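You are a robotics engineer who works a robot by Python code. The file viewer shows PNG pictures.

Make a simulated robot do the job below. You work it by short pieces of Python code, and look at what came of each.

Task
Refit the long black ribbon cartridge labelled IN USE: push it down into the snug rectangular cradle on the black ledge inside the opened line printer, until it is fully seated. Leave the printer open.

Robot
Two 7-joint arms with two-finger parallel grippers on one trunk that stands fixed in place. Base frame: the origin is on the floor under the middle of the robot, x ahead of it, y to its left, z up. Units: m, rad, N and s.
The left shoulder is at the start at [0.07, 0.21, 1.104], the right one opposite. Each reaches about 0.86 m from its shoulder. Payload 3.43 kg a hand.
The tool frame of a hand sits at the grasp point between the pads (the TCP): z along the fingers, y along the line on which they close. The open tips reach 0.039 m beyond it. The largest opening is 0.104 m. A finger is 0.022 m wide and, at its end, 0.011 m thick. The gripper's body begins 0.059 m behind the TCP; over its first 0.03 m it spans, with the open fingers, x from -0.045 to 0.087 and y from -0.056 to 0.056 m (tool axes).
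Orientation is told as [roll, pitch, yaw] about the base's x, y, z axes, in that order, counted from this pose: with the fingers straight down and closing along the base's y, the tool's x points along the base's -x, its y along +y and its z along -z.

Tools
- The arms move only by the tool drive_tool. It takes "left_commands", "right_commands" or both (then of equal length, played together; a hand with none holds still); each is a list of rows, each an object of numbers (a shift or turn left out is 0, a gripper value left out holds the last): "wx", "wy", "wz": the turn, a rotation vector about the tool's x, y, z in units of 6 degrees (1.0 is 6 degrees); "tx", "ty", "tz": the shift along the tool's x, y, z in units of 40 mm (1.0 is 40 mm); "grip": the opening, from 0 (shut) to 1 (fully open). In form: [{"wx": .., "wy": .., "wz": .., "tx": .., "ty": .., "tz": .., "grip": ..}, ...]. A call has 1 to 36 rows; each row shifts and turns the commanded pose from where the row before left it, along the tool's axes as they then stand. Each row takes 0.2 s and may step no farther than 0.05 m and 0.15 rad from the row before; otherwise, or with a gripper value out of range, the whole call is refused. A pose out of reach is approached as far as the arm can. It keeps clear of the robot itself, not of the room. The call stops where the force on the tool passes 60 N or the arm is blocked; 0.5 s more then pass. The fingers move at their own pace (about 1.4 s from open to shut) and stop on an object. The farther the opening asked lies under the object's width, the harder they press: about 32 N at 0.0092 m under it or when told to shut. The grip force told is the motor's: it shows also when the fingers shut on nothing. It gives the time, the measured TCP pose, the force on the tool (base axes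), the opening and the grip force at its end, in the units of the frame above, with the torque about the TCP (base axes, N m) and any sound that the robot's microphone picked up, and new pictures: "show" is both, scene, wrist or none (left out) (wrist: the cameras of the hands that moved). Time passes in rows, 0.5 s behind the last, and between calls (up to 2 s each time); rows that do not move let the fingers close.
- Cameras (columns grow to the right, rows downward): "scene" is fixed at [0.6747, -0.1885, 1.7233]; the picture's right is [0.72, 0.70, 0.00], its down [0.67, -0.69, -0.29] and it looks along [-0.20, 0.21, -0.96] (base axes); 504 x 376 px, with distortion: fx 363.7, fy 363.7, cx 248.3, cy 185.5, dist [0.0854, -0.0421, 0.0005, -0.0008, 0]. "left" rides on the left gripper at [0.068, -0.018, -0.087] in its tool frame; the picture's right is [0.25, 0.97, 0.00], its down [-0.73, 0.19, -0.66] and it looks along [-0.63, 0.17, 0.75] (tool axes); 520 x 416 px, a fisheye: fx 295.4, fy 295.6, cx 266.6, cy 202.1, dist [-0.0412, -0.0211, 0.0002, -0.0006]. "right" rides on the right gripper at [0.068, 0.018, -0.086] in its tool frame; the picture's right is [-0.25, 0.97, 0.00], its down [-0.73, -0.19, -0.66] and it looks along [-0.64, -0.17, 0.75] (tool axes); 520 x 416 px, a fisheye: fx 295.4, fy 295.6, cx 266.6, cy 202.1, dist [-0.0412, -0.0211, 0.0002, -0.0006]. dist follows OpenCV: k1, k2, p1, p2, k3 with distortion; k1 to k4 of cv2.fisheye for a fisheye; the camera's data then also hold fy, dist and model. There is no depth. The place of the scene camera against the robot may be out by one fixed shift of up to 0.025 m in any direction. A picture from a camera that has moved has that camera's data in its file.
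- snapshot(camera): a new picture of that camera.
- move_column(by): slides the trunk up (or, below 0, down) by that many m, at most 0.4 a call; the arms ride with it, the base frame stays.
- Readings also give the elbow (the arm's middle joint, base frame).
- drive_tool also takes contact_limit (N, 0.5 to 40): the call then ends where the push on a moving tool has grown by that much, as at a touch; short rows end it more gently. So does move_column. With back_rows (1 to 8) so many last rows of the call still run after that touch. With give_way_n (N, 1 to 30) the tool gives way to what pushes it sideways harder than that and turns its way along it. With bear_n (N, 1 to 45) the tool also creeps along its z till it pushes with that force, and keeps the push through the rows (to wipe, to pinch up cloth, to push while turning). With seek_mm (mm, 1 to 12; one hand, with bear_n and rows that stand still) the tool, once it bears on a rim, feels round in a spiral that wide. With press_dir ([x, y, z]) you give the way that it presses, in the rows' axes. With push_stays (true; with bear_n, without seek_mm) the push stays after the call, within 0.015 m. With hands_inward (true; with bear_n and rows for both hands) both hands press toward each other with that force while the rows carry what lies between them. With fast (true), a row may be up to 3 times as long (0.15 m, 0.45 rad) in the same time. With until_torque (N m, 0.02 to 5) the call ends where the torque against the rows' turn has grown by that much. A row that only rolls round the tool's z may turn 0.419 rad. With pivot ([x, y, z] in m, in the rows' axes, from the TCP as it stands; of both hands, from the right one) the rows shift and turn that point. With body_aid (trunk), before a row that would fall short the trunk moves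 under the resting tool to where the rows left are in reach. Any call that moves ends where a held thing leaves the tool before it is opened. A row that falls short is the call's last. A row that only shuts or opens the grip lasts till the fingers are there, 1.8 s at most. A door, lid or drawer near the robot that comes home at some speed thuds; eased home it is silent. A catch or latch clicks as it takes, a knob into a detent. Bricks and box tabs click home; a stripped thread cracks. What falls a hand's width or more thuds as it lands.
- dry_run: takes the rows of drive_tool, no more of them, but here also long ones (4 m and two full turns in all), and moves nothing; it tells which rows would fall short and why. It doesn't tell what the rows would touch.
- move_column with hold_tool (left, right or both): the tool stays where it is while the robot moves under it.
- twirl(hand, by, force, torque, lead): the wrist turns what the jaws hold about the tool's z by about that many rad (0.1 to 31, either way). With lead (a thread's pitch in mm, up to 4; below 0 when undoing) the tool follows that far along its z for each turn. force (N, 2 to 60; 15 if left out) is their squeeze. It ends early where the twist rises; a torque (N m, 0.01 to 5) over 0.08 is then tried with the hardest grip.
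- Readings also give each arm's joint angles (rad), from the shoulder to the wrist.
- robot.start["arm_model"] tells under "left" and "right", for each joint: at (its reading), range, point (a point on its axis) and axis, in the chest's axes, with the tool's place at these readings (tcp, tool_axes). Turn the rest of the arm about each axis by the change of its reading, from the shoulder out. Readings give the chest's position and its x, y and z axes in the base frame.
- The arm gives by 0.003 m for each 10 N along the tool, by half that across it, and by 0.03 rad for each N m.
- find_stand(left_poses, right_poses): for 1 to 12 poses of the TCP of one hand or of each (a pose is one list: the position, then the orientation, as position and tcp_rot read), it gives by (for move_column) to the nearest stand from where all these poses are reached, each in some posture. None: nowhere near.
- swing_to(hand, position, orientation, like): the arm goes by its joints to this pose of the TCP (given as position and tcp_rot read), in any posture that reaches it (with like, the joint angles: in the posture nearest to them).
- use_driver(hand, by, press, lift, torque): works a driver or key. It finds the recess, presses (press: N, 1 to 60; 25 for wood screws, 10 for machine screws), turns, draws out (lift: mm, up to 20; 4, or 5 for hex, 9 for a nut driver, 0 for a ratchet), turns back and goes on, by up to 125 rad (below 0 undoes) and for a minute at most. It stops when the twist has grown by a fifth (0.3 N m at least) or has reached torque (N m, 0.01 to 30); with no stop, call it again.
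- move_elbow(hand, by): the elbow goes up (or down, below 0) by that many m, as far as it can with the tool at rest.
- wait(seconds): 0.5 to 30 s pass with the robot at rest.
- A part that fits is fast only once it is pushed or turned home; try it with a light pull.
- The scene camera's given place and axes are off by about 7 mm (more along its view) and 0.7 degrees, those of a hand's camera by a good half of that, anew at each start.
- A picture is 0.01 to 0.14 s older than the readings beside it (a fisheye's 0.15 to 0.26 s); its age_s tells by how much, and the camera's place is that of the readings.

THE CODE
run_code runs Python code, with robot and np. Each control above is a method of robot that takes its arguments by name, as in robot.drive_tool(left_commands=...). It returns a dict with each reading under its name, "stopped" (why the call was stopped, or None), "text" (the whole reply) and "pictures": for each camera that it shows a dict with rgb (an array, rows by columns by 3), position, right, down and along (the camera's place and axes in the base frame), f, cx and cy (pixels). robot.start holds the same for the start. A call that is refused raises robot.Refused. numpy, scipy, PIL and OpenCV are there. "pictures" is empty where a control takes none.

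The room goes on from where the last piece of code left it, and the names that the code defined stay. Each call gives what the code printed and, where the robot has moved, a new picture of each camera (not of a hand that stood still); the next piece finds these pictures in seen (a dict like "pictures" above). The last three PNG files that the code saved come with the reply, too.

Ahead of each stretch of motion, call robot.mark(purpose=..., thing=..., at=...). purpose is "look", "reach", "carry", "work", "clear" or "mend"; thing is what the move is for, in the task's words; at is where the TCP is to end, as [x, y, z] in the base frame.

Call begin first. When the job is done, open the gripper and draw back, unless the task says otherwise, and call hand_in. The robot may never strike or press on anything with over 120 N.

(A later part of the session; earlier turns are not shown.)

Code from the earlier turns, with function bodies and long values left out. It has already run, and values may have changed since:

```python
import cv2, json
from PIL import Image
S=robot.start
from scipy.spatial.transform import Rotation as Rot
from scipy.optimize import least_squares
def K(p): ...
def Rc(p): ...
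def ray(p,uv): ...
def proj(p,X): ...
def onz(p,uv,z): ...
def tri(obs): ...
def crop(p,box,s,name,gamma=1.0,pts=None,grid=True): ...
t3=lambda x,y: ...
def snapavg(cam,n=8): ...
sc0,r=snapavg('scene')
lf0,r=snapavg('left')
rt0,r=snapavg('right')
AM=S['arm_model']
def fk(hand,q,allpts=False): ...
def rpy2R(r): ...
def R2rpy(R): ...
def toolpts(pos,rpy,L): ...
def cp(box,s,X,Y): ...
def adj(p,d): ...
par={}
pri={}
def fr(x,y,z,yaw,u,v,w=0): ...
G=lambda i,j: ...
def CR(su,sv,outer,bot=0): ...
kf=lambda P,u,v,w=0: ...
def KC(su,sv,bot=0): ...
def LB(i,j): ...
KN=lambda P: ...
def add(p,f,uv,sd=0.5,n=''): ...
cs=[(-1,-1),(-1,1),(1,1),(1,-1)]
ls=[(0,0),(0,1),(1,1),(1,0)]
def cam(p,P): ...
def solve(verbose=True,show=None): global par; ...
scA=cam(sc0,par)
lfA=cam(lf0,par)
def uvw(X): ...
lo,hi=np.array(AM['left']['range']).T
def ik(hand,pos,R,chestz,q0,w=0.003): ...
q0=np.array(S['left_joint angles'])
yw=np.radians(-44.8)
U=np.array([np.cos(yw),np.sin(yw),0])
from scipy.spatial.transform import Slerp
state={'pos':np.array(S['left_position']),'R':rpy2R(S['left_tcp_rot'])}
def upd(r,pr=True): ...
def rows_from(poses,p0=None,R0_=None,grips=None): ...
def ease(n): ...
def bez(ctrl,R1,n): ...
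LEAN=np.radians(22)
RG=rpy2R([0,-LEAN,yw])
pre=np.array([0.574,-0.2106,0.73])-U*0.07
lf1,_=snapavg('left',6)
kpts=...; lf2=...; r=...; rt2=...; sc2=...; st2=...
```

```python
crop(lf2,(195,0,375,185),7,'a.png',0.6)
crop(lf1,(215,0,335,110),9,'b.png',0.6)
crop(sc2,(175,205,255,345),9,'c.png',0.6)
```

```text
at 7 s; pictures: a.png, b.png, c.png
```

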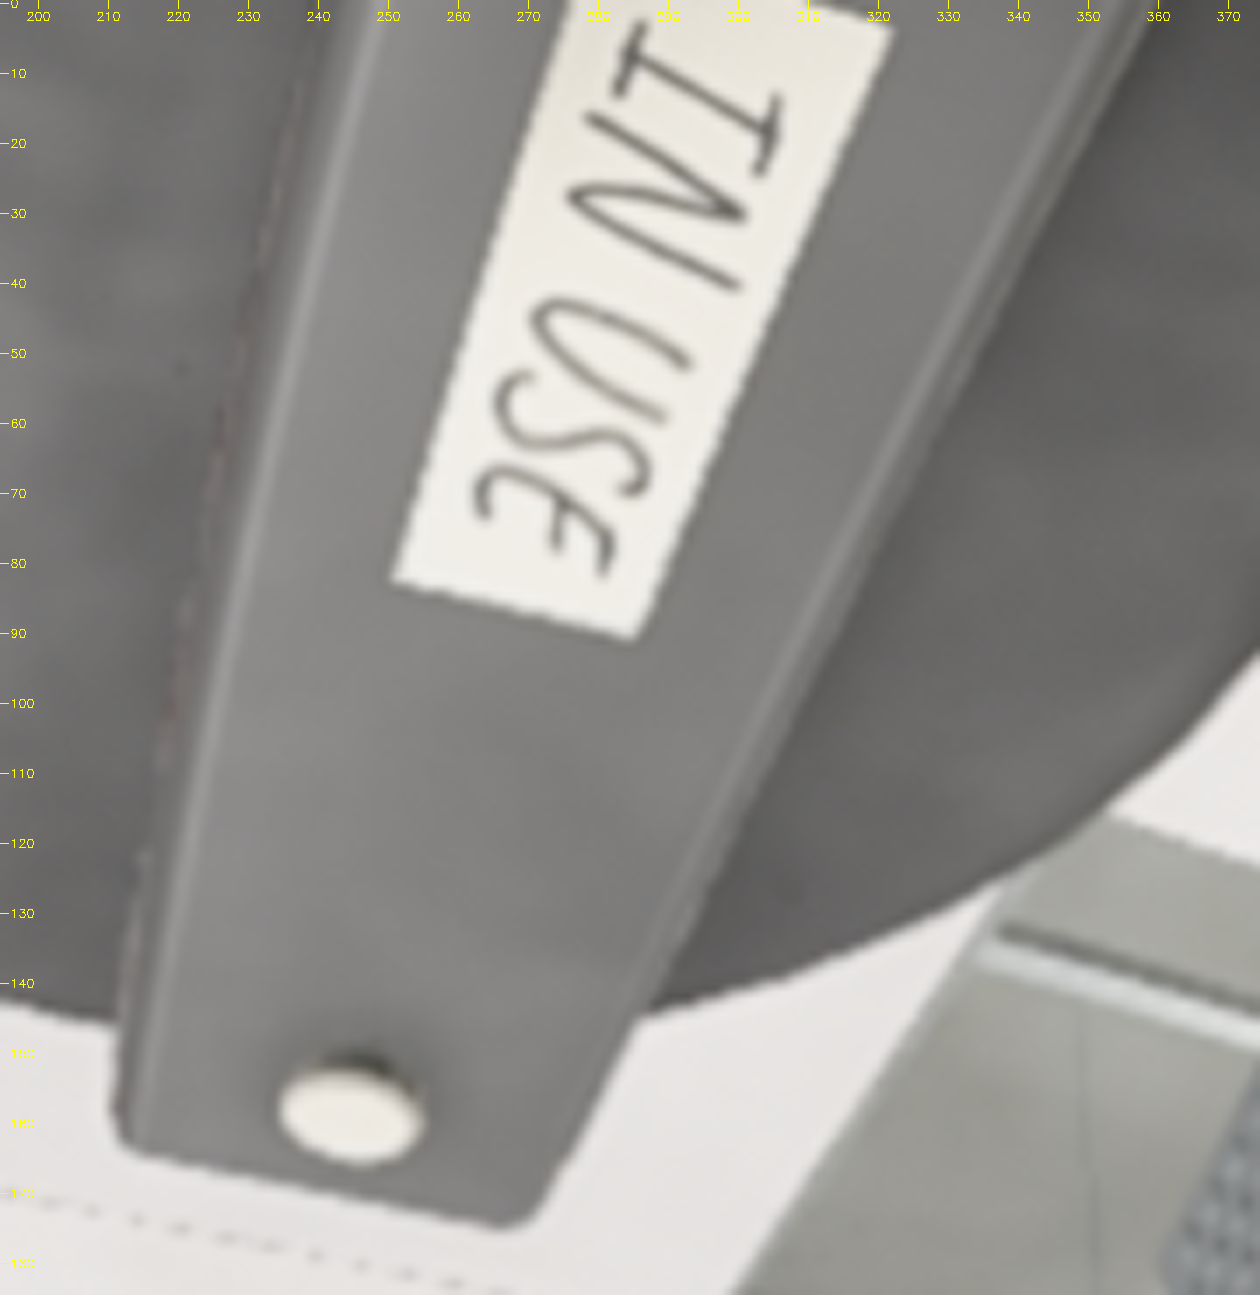

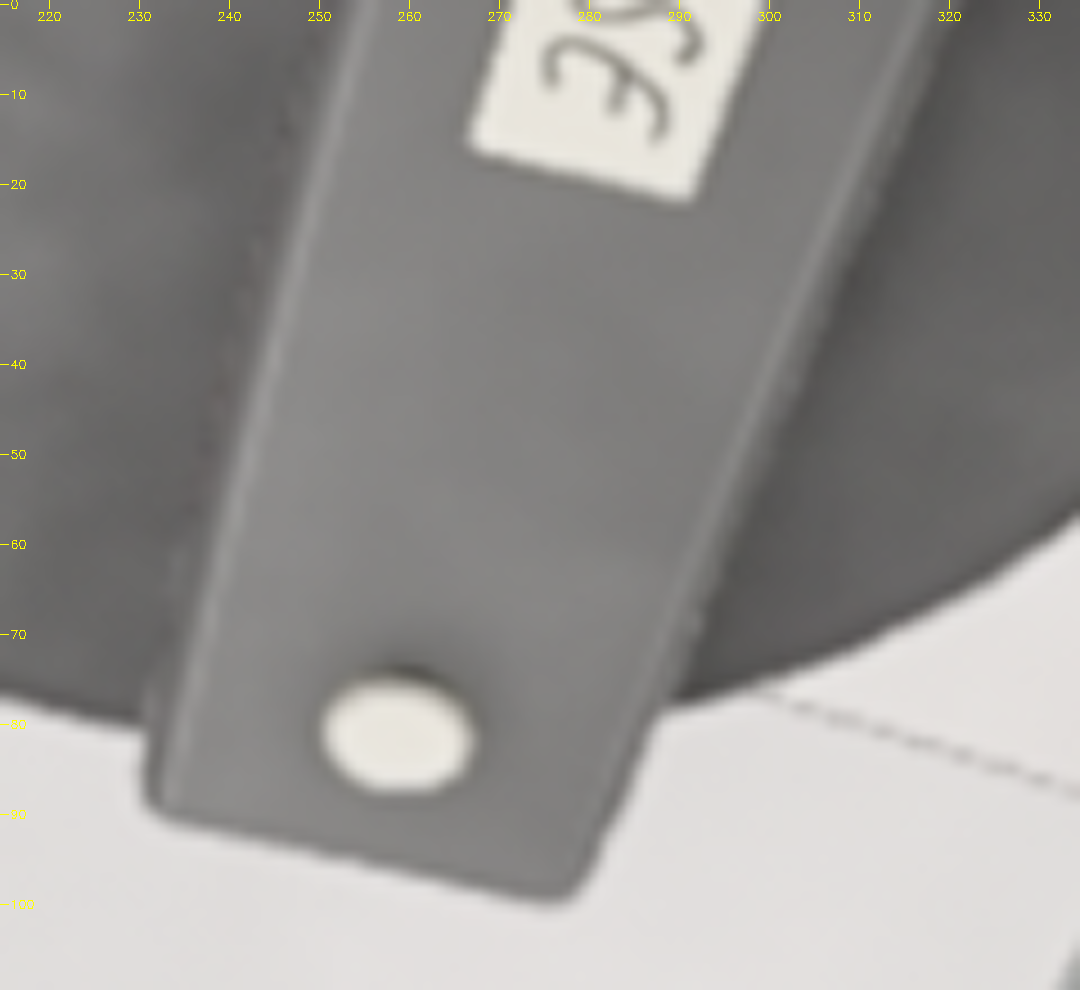

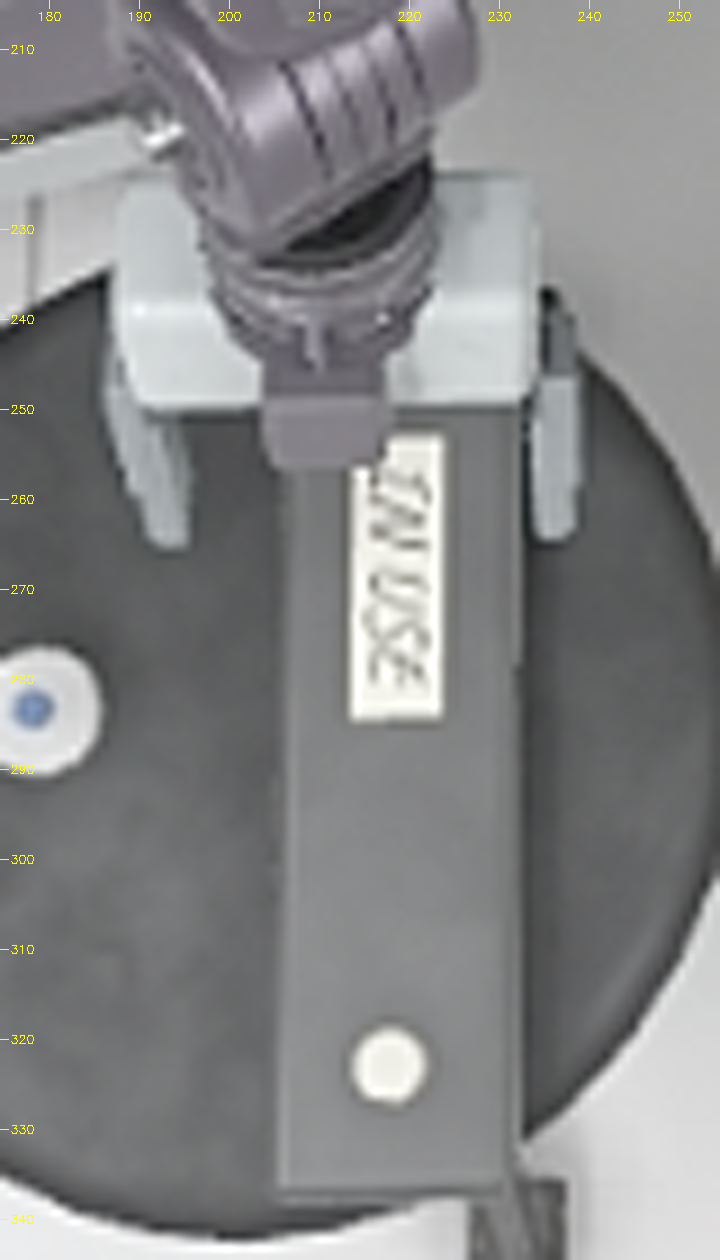

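```python
b=(195,0)
add(lf2,LB(0,1),cp(b,7,895,29),0.3,'l2'); add(lf2,LB(1,1),cp(b,7,636,642),0.3,'l2'); add(lf2,LB(1,0),cp(b,7,389,581),0.3,'l2'); add(lf2,KN,cp(b,7,351,1115),0.3,'n2')
add(lf2,KC(1,-1),cp(b,7,112,1148),1,'k2'); add(lf2,KC(1,1),cp(b,7,529,1236),1,'k2')
b=(215,0)
add(lf1,LB(1,1),cp(b,9,693,205),0.3,'l1'); add(lf1,LB(1,0),cp(b,9,465,149),0.3,'l1'); add(lf1,KN,cp(b,9,398,735),0.3,'n1')
add(lf1,KC(1,-1),cp(b,9,142,817),1,'k1'); add(lf1,KC(1,1),cp(b,9,578,914),1,'k1')
b=(300,20)
add(rt2,LB(0,0),cp(b,6,878,430),0.4,'lr2'); add(rt2,LB(0,1),cp(b,6,939,497),0.4,'lr2'); add(rt2,KN,cp(b,6,493,963),0.4,'nr2')
add(rt2,KC(-1,1),cp(b,6,1080,397),0.7,'kr2'); add(rt2,KC(1,1),cp(b,6,485,1077),0.7,'kr2'); add(rt2,KC(1,-1),cp(b,6,320,978),0.8,'kr2'); add(rt2,KC(-1,-1),cp(b,6,940,226),0.8,'kr2')
for p,L in ((lf1,[(204,141),(1031,273),(891,507),(563,439),(272,391)]),(lf2,[(154,199),(888,571),(543,501)])):
    for uv in L:
        X=onz(p,t3(*uv),0)-[0.78,0.11,0]; a,c=(X[0]-X[1])*.7071/.61,(X[0]+X[1])*.7071/.61; i=round(a); j=round(c); print(round(a,2),round(c,2),end=' | ')
        add(p,G(i,j),t3(*uv),0.7,f'G{i},{j}')
par.update(fx=0.011,fy=0.052,fz=0.039); pri.update(fx=(0.011,0.001),fy=(0.052,0.0005),fz=(0.039,0.0007))
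def FT(st,sx,sy,dy=0): return lambda P: st['pos']+st['R']@np.array([sx*P['fx'],sy*(P['fy']+dy),P['fz']])
for (sx,sy),uv in (((1,-1),(498,297)),((-1,-1),(488,413)),((1,1),(1130,444)),((-1,1),(1080,541))):
    add(lf2,FT(st2,sx,sy),t3(*uv),1.0,'ft'); print(proj(cam(lf2,par),FT(st2,sx,sy)(par)),t3(*uv))
add(sc2,FT(st2,-1,-1,0.005),cp((175,205),9,170,549),0.5,'fs'); add(sc2,FT(st2,-1,1,0.005),cp((175,205),9,553,543),0.5,'fs')
add(rt2,FT(st2,1,1),cp(b,6,1134,820),0.7,'fr'); add(rt2,FT(st2,-1,1),cp(b,6,1104,887),0.7,'fr')
solve()
```

```text
0.99 -1.99 | 0.98 0.01 | 1.97 0.01 | 1.98 -0.99 | 1.99 -1.99 | 0.98 -1.99 | 1.96 0.01 | 1.96 -0.99 | [[168.8169  95.6651]] (165.66666666666666, 98.66666666666667)
[[164.8453 135.5418]] (162.33333333333334, 137.33333333333334)
[[374.3493 144.7102]] (376.3333333333333, 147.66666666666666)
[[357.3358 177.6773]] (359.6666666666667, 180.0)
rms 0.9319933156294199
scene0=0.0012±0.0027; scene1=-0.0022±0.0030; scene2=0.0100±0.0015; scene3=0.0079±0.0026; scene4=0.0007±0.0025; scene5=-0.0053±0.0016; left0=-0.0014±0.0003; left1=0.0025±0.0006; left2=0.0019±0.0009; left3=0.0017±0.0016; left4=0.0033±0.0016; left5=-0.0005±0.0009; right0=-0.0051±0.0019; right1=0.0023±0.0013; right2=0.0069±0.0015; right3=0.0108±0.0024; right4=0.0141±0.0024; right5=-0.0002±0.0018; gx=0.7729±0.0021; gy=0.1236±0.0020; gyaw=-44.7371±0.1002; gp=0.6093±0.0011; cx=0.6786±0.0010; cy=0.4046±0.0008; cz=0.7583±0.0017; cyaw=-44.8118±0.1033; cL=0.3080±0.0013; cW=0.0885±0.0007; ct=0.0132±0.0004; cd=0.0165±0.0009; kx=0.5732±0.0008; ky=-0.2059±0.0007; kz=0.5874±0.0010; kyaw=-44.6087±0.1466; kL=0.2941±0.0011; kW=0.0753±0.0008; kH=0.0285±0.0037; l0=-0.0857±0.0006; l1=0.0067±0.0005; lw0=-0.0149±0.0005; lw1=0.0168±0.0005; nu=0.1116±0.0007; nv=0.0004±0.0005; nh=0.0066±0.0007; fx=0.0107±0.0003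; fy=0.0527±0.0004; fz=0.0392±0.0007
scene G0,-2 [ 40.6667 273.    ] [-1.227  -0.3459]
right G1,0 [331.3333 179.6667] [-0.8395  0.7326]
right k [360.8125 158.9375] [ 1.3285 -0.3383]
scene tipR [ 73.05 264.05] [-3.6609  3.2702]
left k2 [210.5714 163.5714] [0.0343 1.2848]
left k1 [278.7778 101.1111] [-1.3081 -0.6582]
right lr2 [456.0833 102.4167] [-0.9863  0.4336]
left G2,0 [295.6667 190.    ] [-0.1908  1.1739]
left G2,-1 [180.6667 166.6667] [0.2069 1.1568]
scene fs [193.4444 265.5556] [ 0.2077 -1.1224]
scene fs [236.     264.8889] [ 0.0927 -1.0982]
at 7 s; pictures: none, as the robot has not moved
```

```python
def rect(p,f,ar,br,res=0.0003,gamma=0.5,gain=1,ga=0.02,gb=0.01,lines=False):
    a=np.arange(ar[0],ar[1],res*np.sign(ar[1]-ar[0])); b=np.arange(br[0],br[1],res*np.sign(br[1]-br[0])); A,B=np.meshgrid(a,b)
    o=f(0,0); X=o+A.reshape(-1,1)*(f(1,0)-o)+B.reshape(-1,1)*(f(0,1)-o)
    uv=proj(cam(p,par),X).astype(np.float32).reshape(A.shape+(2,))
    im=cv2.remap(np.array(p['rgb'],np.float32),uv[...,0],uv[...,1],cv2.INTER_CUBIC)
    im=np.ascontiguousarray((255*(gain*im.clip(0,255)/255)**gamma).clip(0,255).astype(np.uint8))
    for v in np.arange(np.ceil(min(ar)/ga),max(ar)/ga)*ga:
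        x=int(round(abs(v-ar[0])/res)); cv2.line(im,(x,0),(x,8),(255,255,0)); cv2.putText(im,f'{v*1000:.0f}',(x-10,20),0,0.4,(255,255,0))
    for v in np.arange(np.ceil(min(br)/gb),max(br)/gb)*gb:
        yy=int(round(abs(v-br[0])/res)); cv2.line(im,(0,yy),(8,yy),(255,255,0)); cv2.putText(im,f'{v*1000:.0f}',(10,yy+4),0,0.4,(255,255,0))
        if lines and yy<len(im): im[yy,::25]=(255,0,0)
    return im
W=par['kW']/2
ims=[rect(p,lambda a,b:kf(par,a,s*W,b),(-0.18,0.18),(0.02,-0.06),res=0.00025,gain=3,gamma=0.9,lines=True) for p,s in ((rt2,-1),(rt0,-1),(lf0,1))]
Image.fromarray(np.vstack(ims)).save('a.png')
ims=[rect(p,lambda a,b:kf(par,a,b,w),(-0.18,0.18),(0.06,-0.06),res=0.0003,gain=2,gamma=0.9,lines=True) for p,w in ((lf2,0),(lf1,0),(lf1,-0.015))]
Image.fromarray(np.vstack(ims)).save('b.png')
cf=lambda P,u,v,w=0: fr(P['cx'],P['cy'],P['cz'],P['cyaw'],u,v,w)
ims=[rect(p,lambda a,b:cf(par,a,b,0),(-0.19,0.19),(0.075,-0.075),res=0.0003,gain=2,gamma=0.7,lines=True) for p in (lf0,sc2)]
Image.fromarray(np.vstack(ims)).save('c.png')
```

```text
at 7 s; pictures: a.png, b.png, c.png
```

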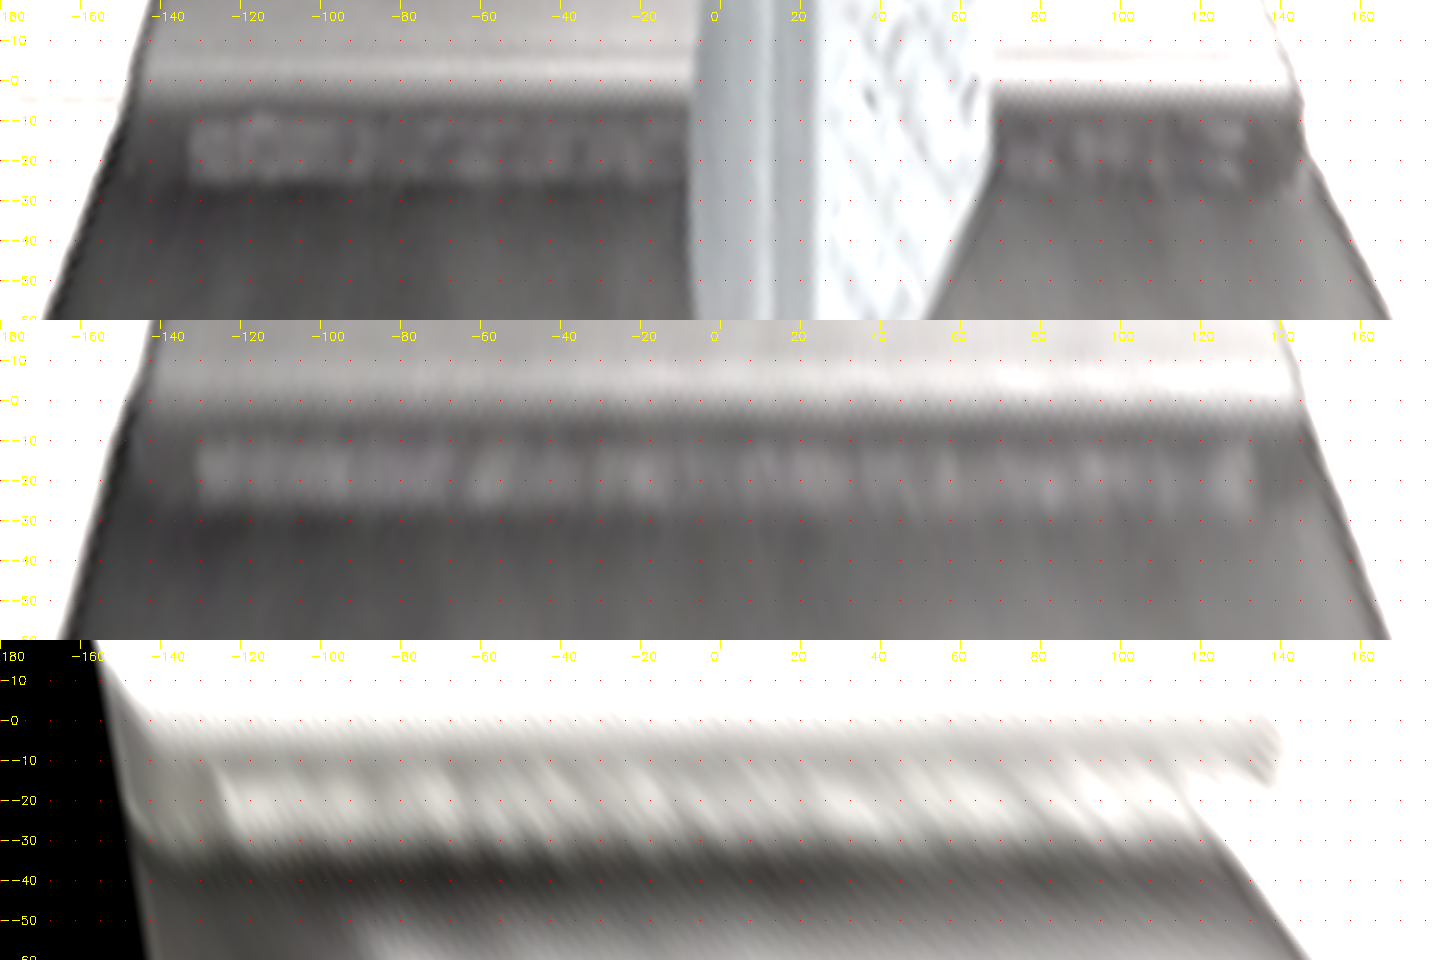

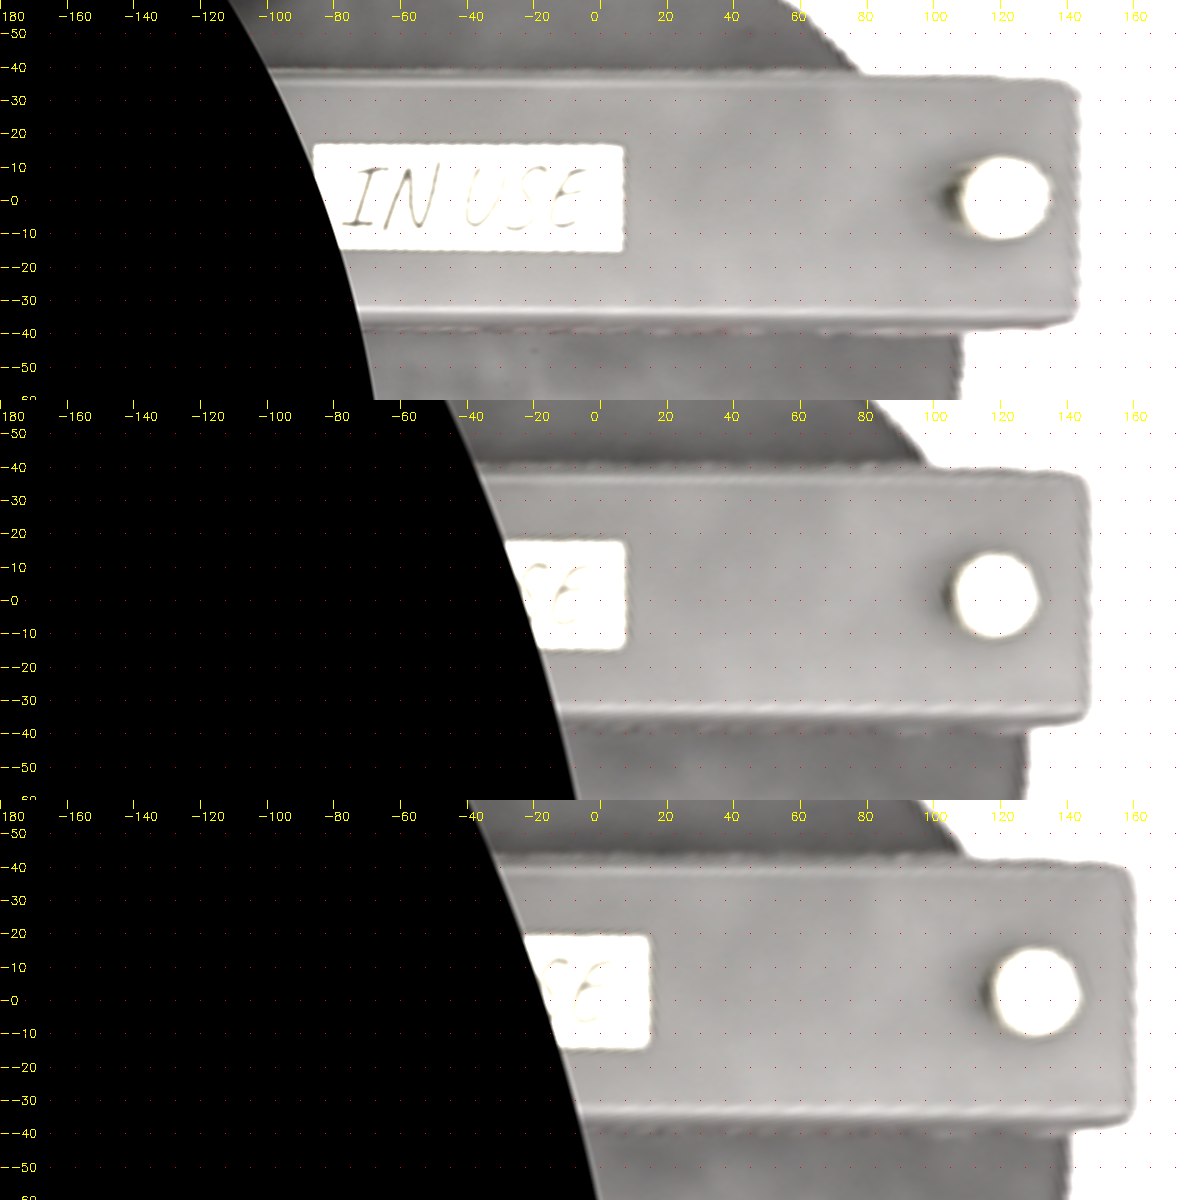

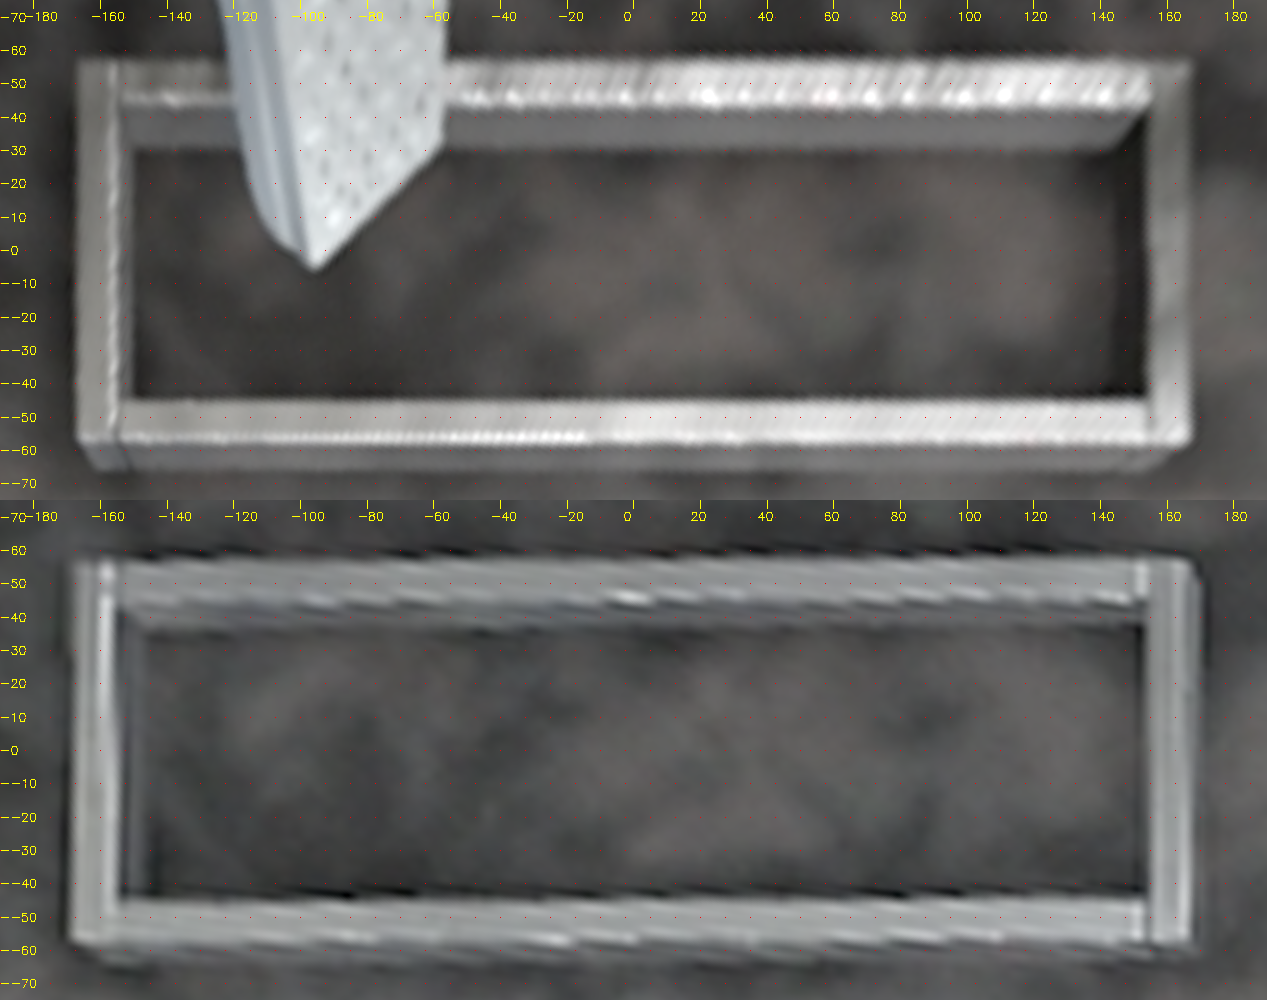

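```python
RG=rpy2R([0,-LEAN,par['kyaw']])
gp=kf(par,-0.0106,0.0003,0.0203)
robot.mark(purpose='reach',thing='ribbon cartridge labelled IN USE',at=gp.tolist())
n=7
r=upd(robot.drive_tool(left_commands=rows_from(bez([gp-RG[:,2]*0.035],RG,n),grips=[0.91]*n)))
lf3,_=snapavg('left',6); lf3['cam']='left'; st3=dict(state)
rt3,_=snapavg('right',6); rt3['cam']='right'
w=r['left_grip_width']
tp=[FT(st3,sx,sy,(w-0.104)/2)(par) for sx in(-1,1) for sy in(-1,1)]
crop(lf3,(0,0,520,416),3,'a.png',0.7,pts=proj(cam(lf3,par),np.r_[kpts(par),tp]))
crop(rt3,(340,40,520,220),7,'c.png',0.6,pts=proj(cam(rt3,par),np.r_[kpts(par),tp]))
```

```text
time: 8.8
left_position: [0.556, -0.1903, 0.6388]
left_tcp_rot: [-0.003, -0.384, -0.774]
left_contact_force: [-0.2, 0.0, -0.1]
left_torque: [-0.02, -0.03, -0.02]
left_grip_width: 0.0948
left_finger_force: 0.1
left_joint angles: [1.663, -0.3, -2.073, 1.134, -0.824, 0.037, 2.327]
left_elbow: [0.4009, 0.0785, 0.9784]
left joints allow a turn about the tool's z of: [5.585, -1.571]
trunk travel left (down, up): [-0.458, 0.482]
chest position: [0.0034, -0.0023, 0.9631]
chest axes: [[1.0, 0.0, -0.0037], [0.0, 1.0, 0.0025], [0.0037, -0.0025, 1.0]]
at 9 s; pictures: scene, left, a.png, c.png
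```

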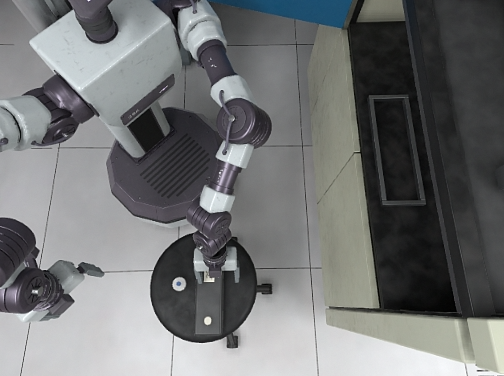

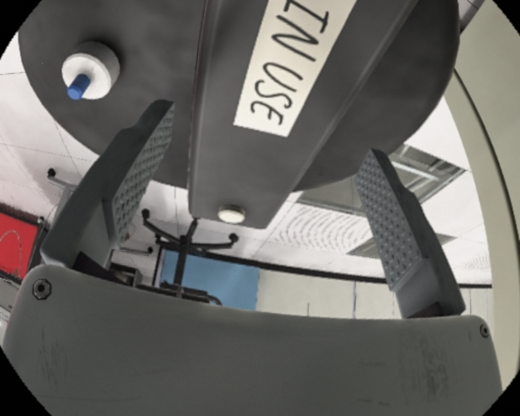

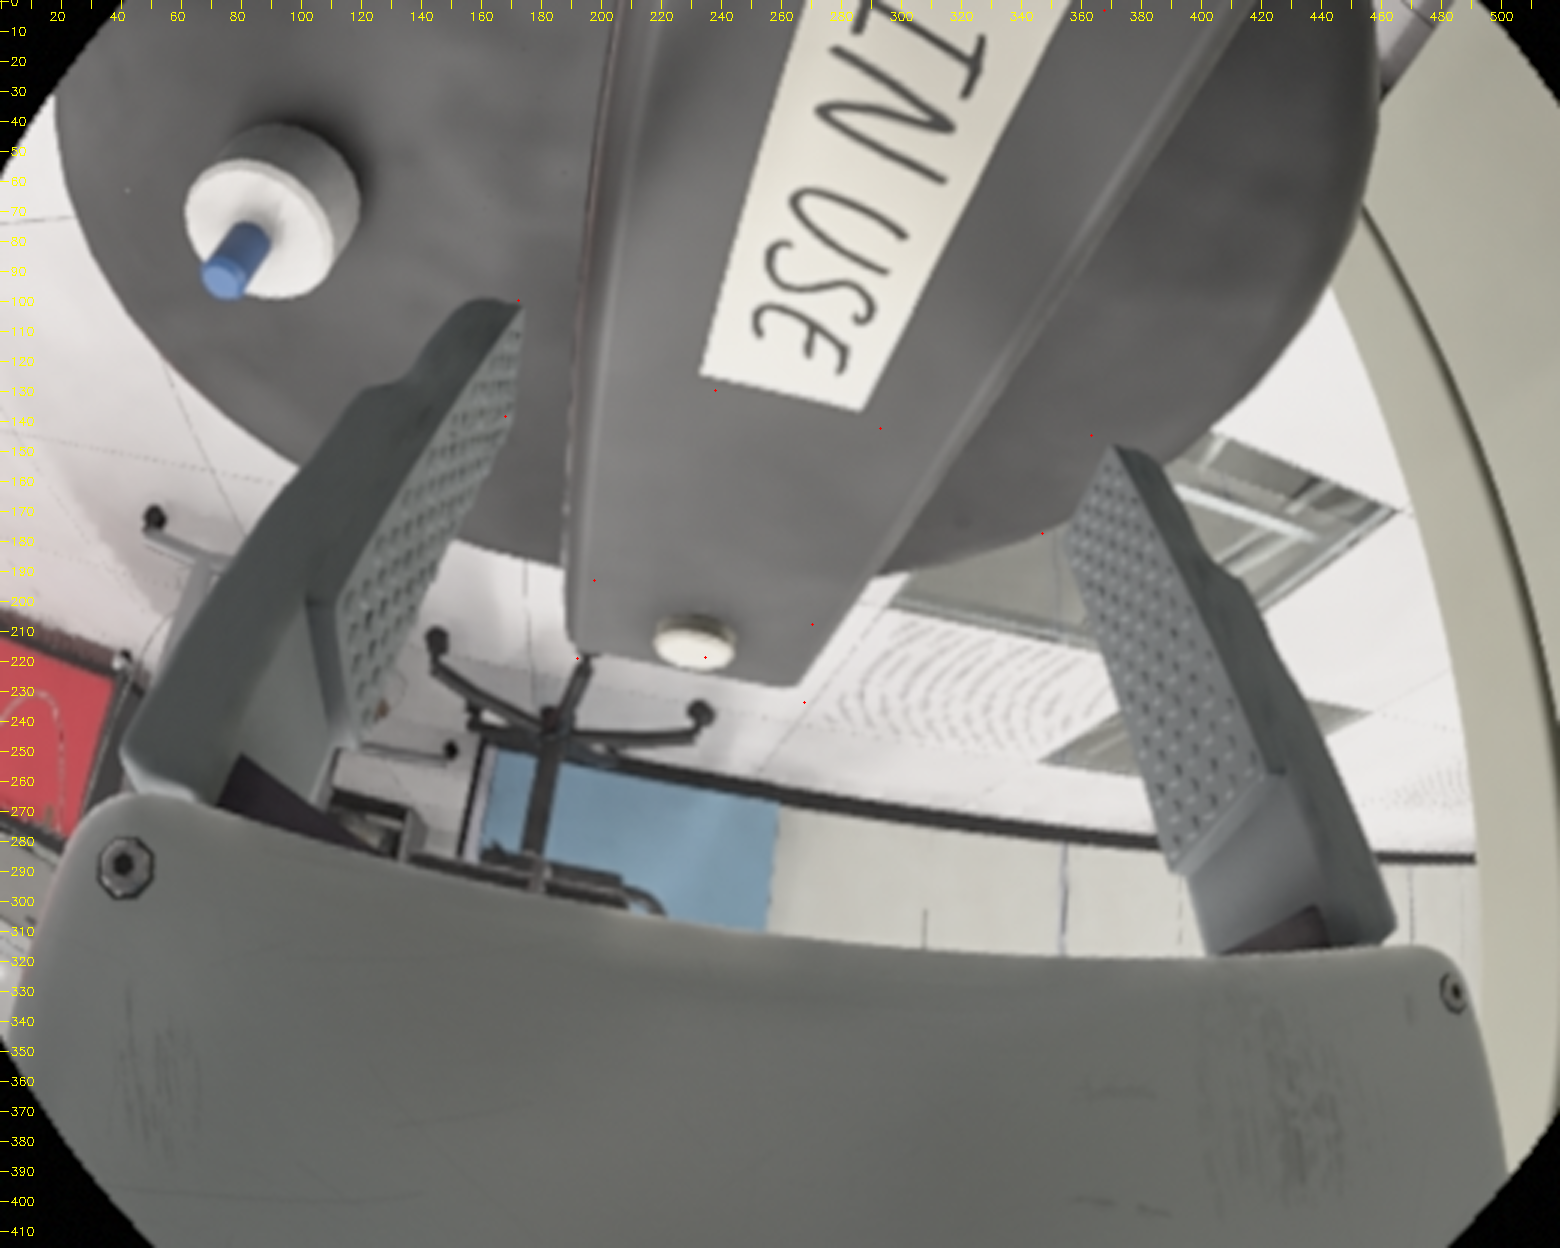

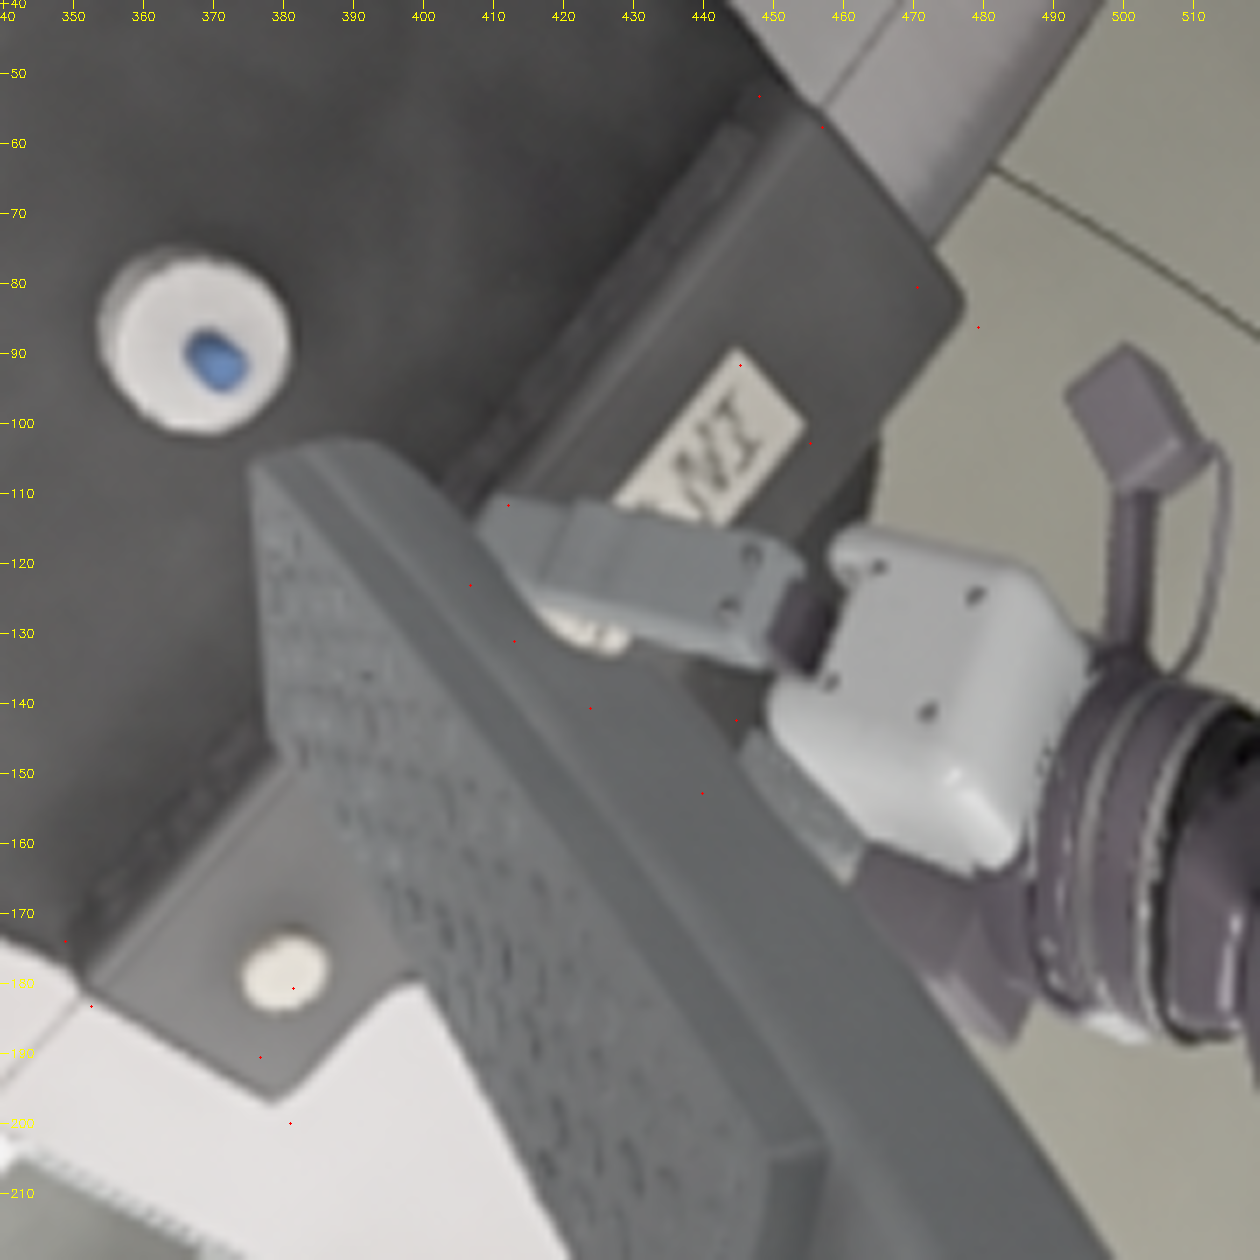

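```python
sc3,_=snapavg('scene',3); sc3['cam']='scene'
def side(ps,box,s,name,gamma=0.6):
    ims=[]
    for p in ps:
        crop(p,box,s,'/tmp/t.png',gamma); ims.append(np.array(Image.open('/tmp/t.png')))
    Image.fromarray(np.hstack(ims)).save(name)
side([sc2,seen['scene'],sc3],(165,215,265,355),5,'a.png')
rt3b,_=snapavg('right',4); rt3b['cam']='right'
side([rt2,rt3,rt3b],(330,30,500,220),3,'b.png')
for p in (rt2,rt3,rt3b,lf3,seen['left']): print(p['position'],p['right'],p['along'])
```

```text
[ 0.3202 -0.4066  0.9907] [0.2527 0.9675 0.0002] [ 0.6346 -0.1656 -0.7549]
[ 0.3205 -0.4067  0.9903] [0.2527 0.9675 0.0003] [ 0.6343 -0.1655 -0.7552]
[ 0.3205 -0.4067  0.9903] [0.2527 0.9675 0.0003] [ 0.6343 -0.1655 -0.7552]
[ 0.4744 -0.1347  0.6927] [ 0.5082  0.8559 -0.0965] [ 0.7391 -0.4908 -0.4613]
[ 0.4744 -0.1347  0.6927] [ 0.5082  0.8559 -0.0965] [ 0.7391 -0.4908 -0.4613]
at 9 s; pictures: a.png, t.png, b.png
```

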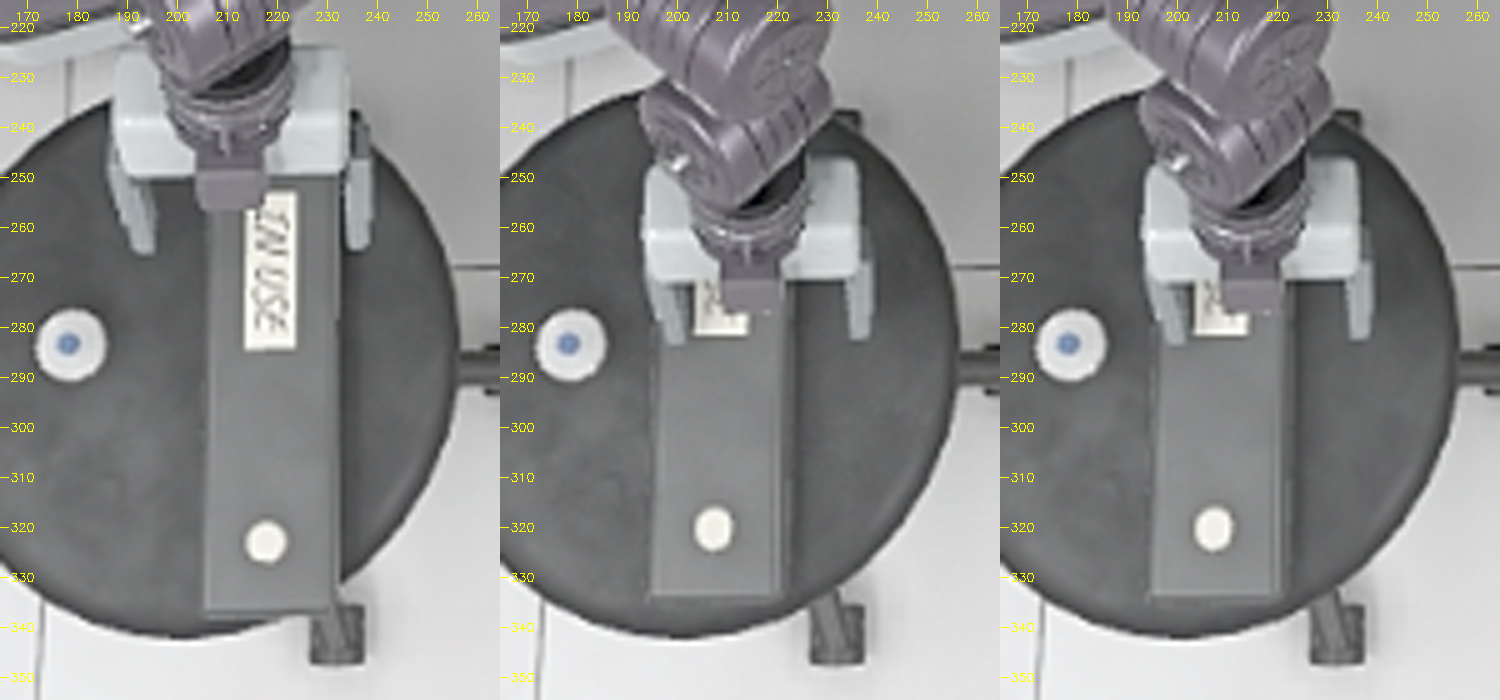

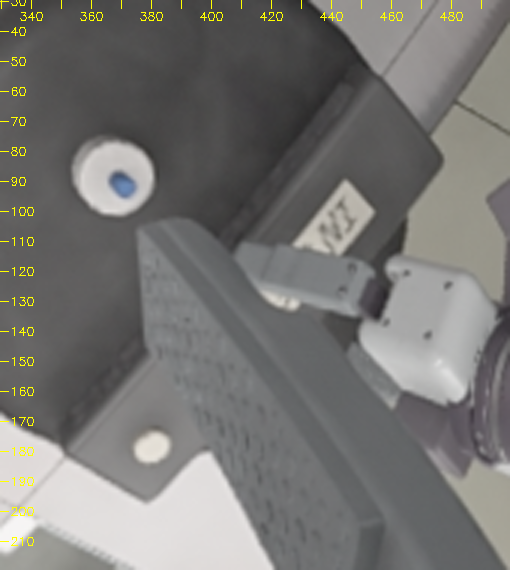

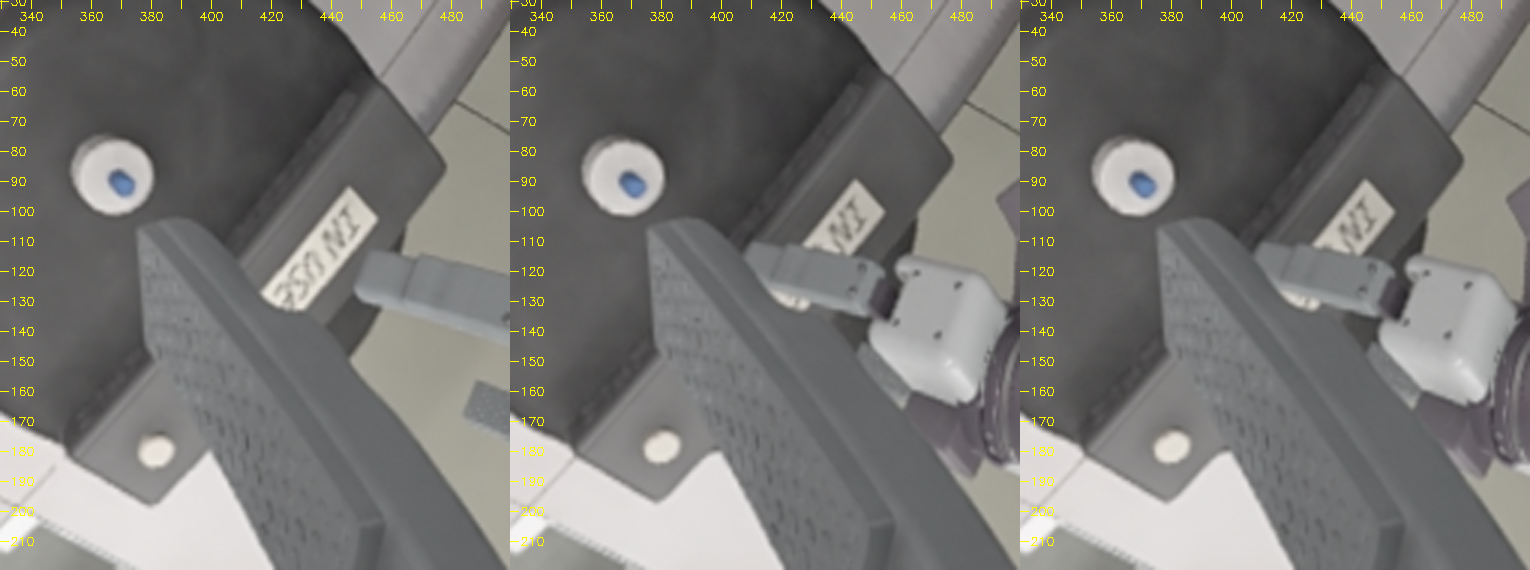

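```python
r=upd(robot.wait(seconds=1.0))
lf4,_=snapavg('left',6); lf4['cam']='left'; st4=dict(state)
rt4,_=snapavg('right',6); rt4['cam']='right'
sc4,_=snapavg('scene',3); sc4['cam']='scene'
print([p['age_s'] for p in (lf3,rt3,sc3,lf4,rt4,sc4)])
side([sc2,sc3,sc4],(165,215,265,355),5,'b.png')
crop(lf4,(0,0,520,416),3,'a.png',0.7,pts=proj(cam(lf4,par),np.r_[kpts(par),tp]))
crop(rt4,(320,20,520,220),6,'c.png',0.6,pts=proj(cam(rt4,par),np.r_[kpts(par),tp]))
```

```text
time: 9.8
left_position: [0.5562, -0.1901, 0.6392]
left_tcp_rot: [-0.004, -0.386, -0.772]
left_contact_force: [0.1, -0.3, 0.3]
left_mean force: [-0.03, -0.01, 0.07]
left_torque: [-0.03, -0.02, 0.02]
left_grip_width: 0.0948
left_finger_force: 0.1
left_joint angles: [1.663, -0.298, -2.073, 1.136, -0.824, 0.037, 2.328]
left_elbow: [0.4045, 0.0801, 0.9792]
trunk travel left (down, up): [-0.458, 0.482]
chest position: [0.0034, -0.0023, 0.9631]
chest axes: [[1.0, 0.0, -0.0036], [0.0, 1.0, 0.0025], [0.0036, -0.0025, 1.0]]
[0.247, 0.234, 0.025, 0.243, 0.23, 0.022]
at 10 s; pictures: scene, b.png, a.png, c.png
```

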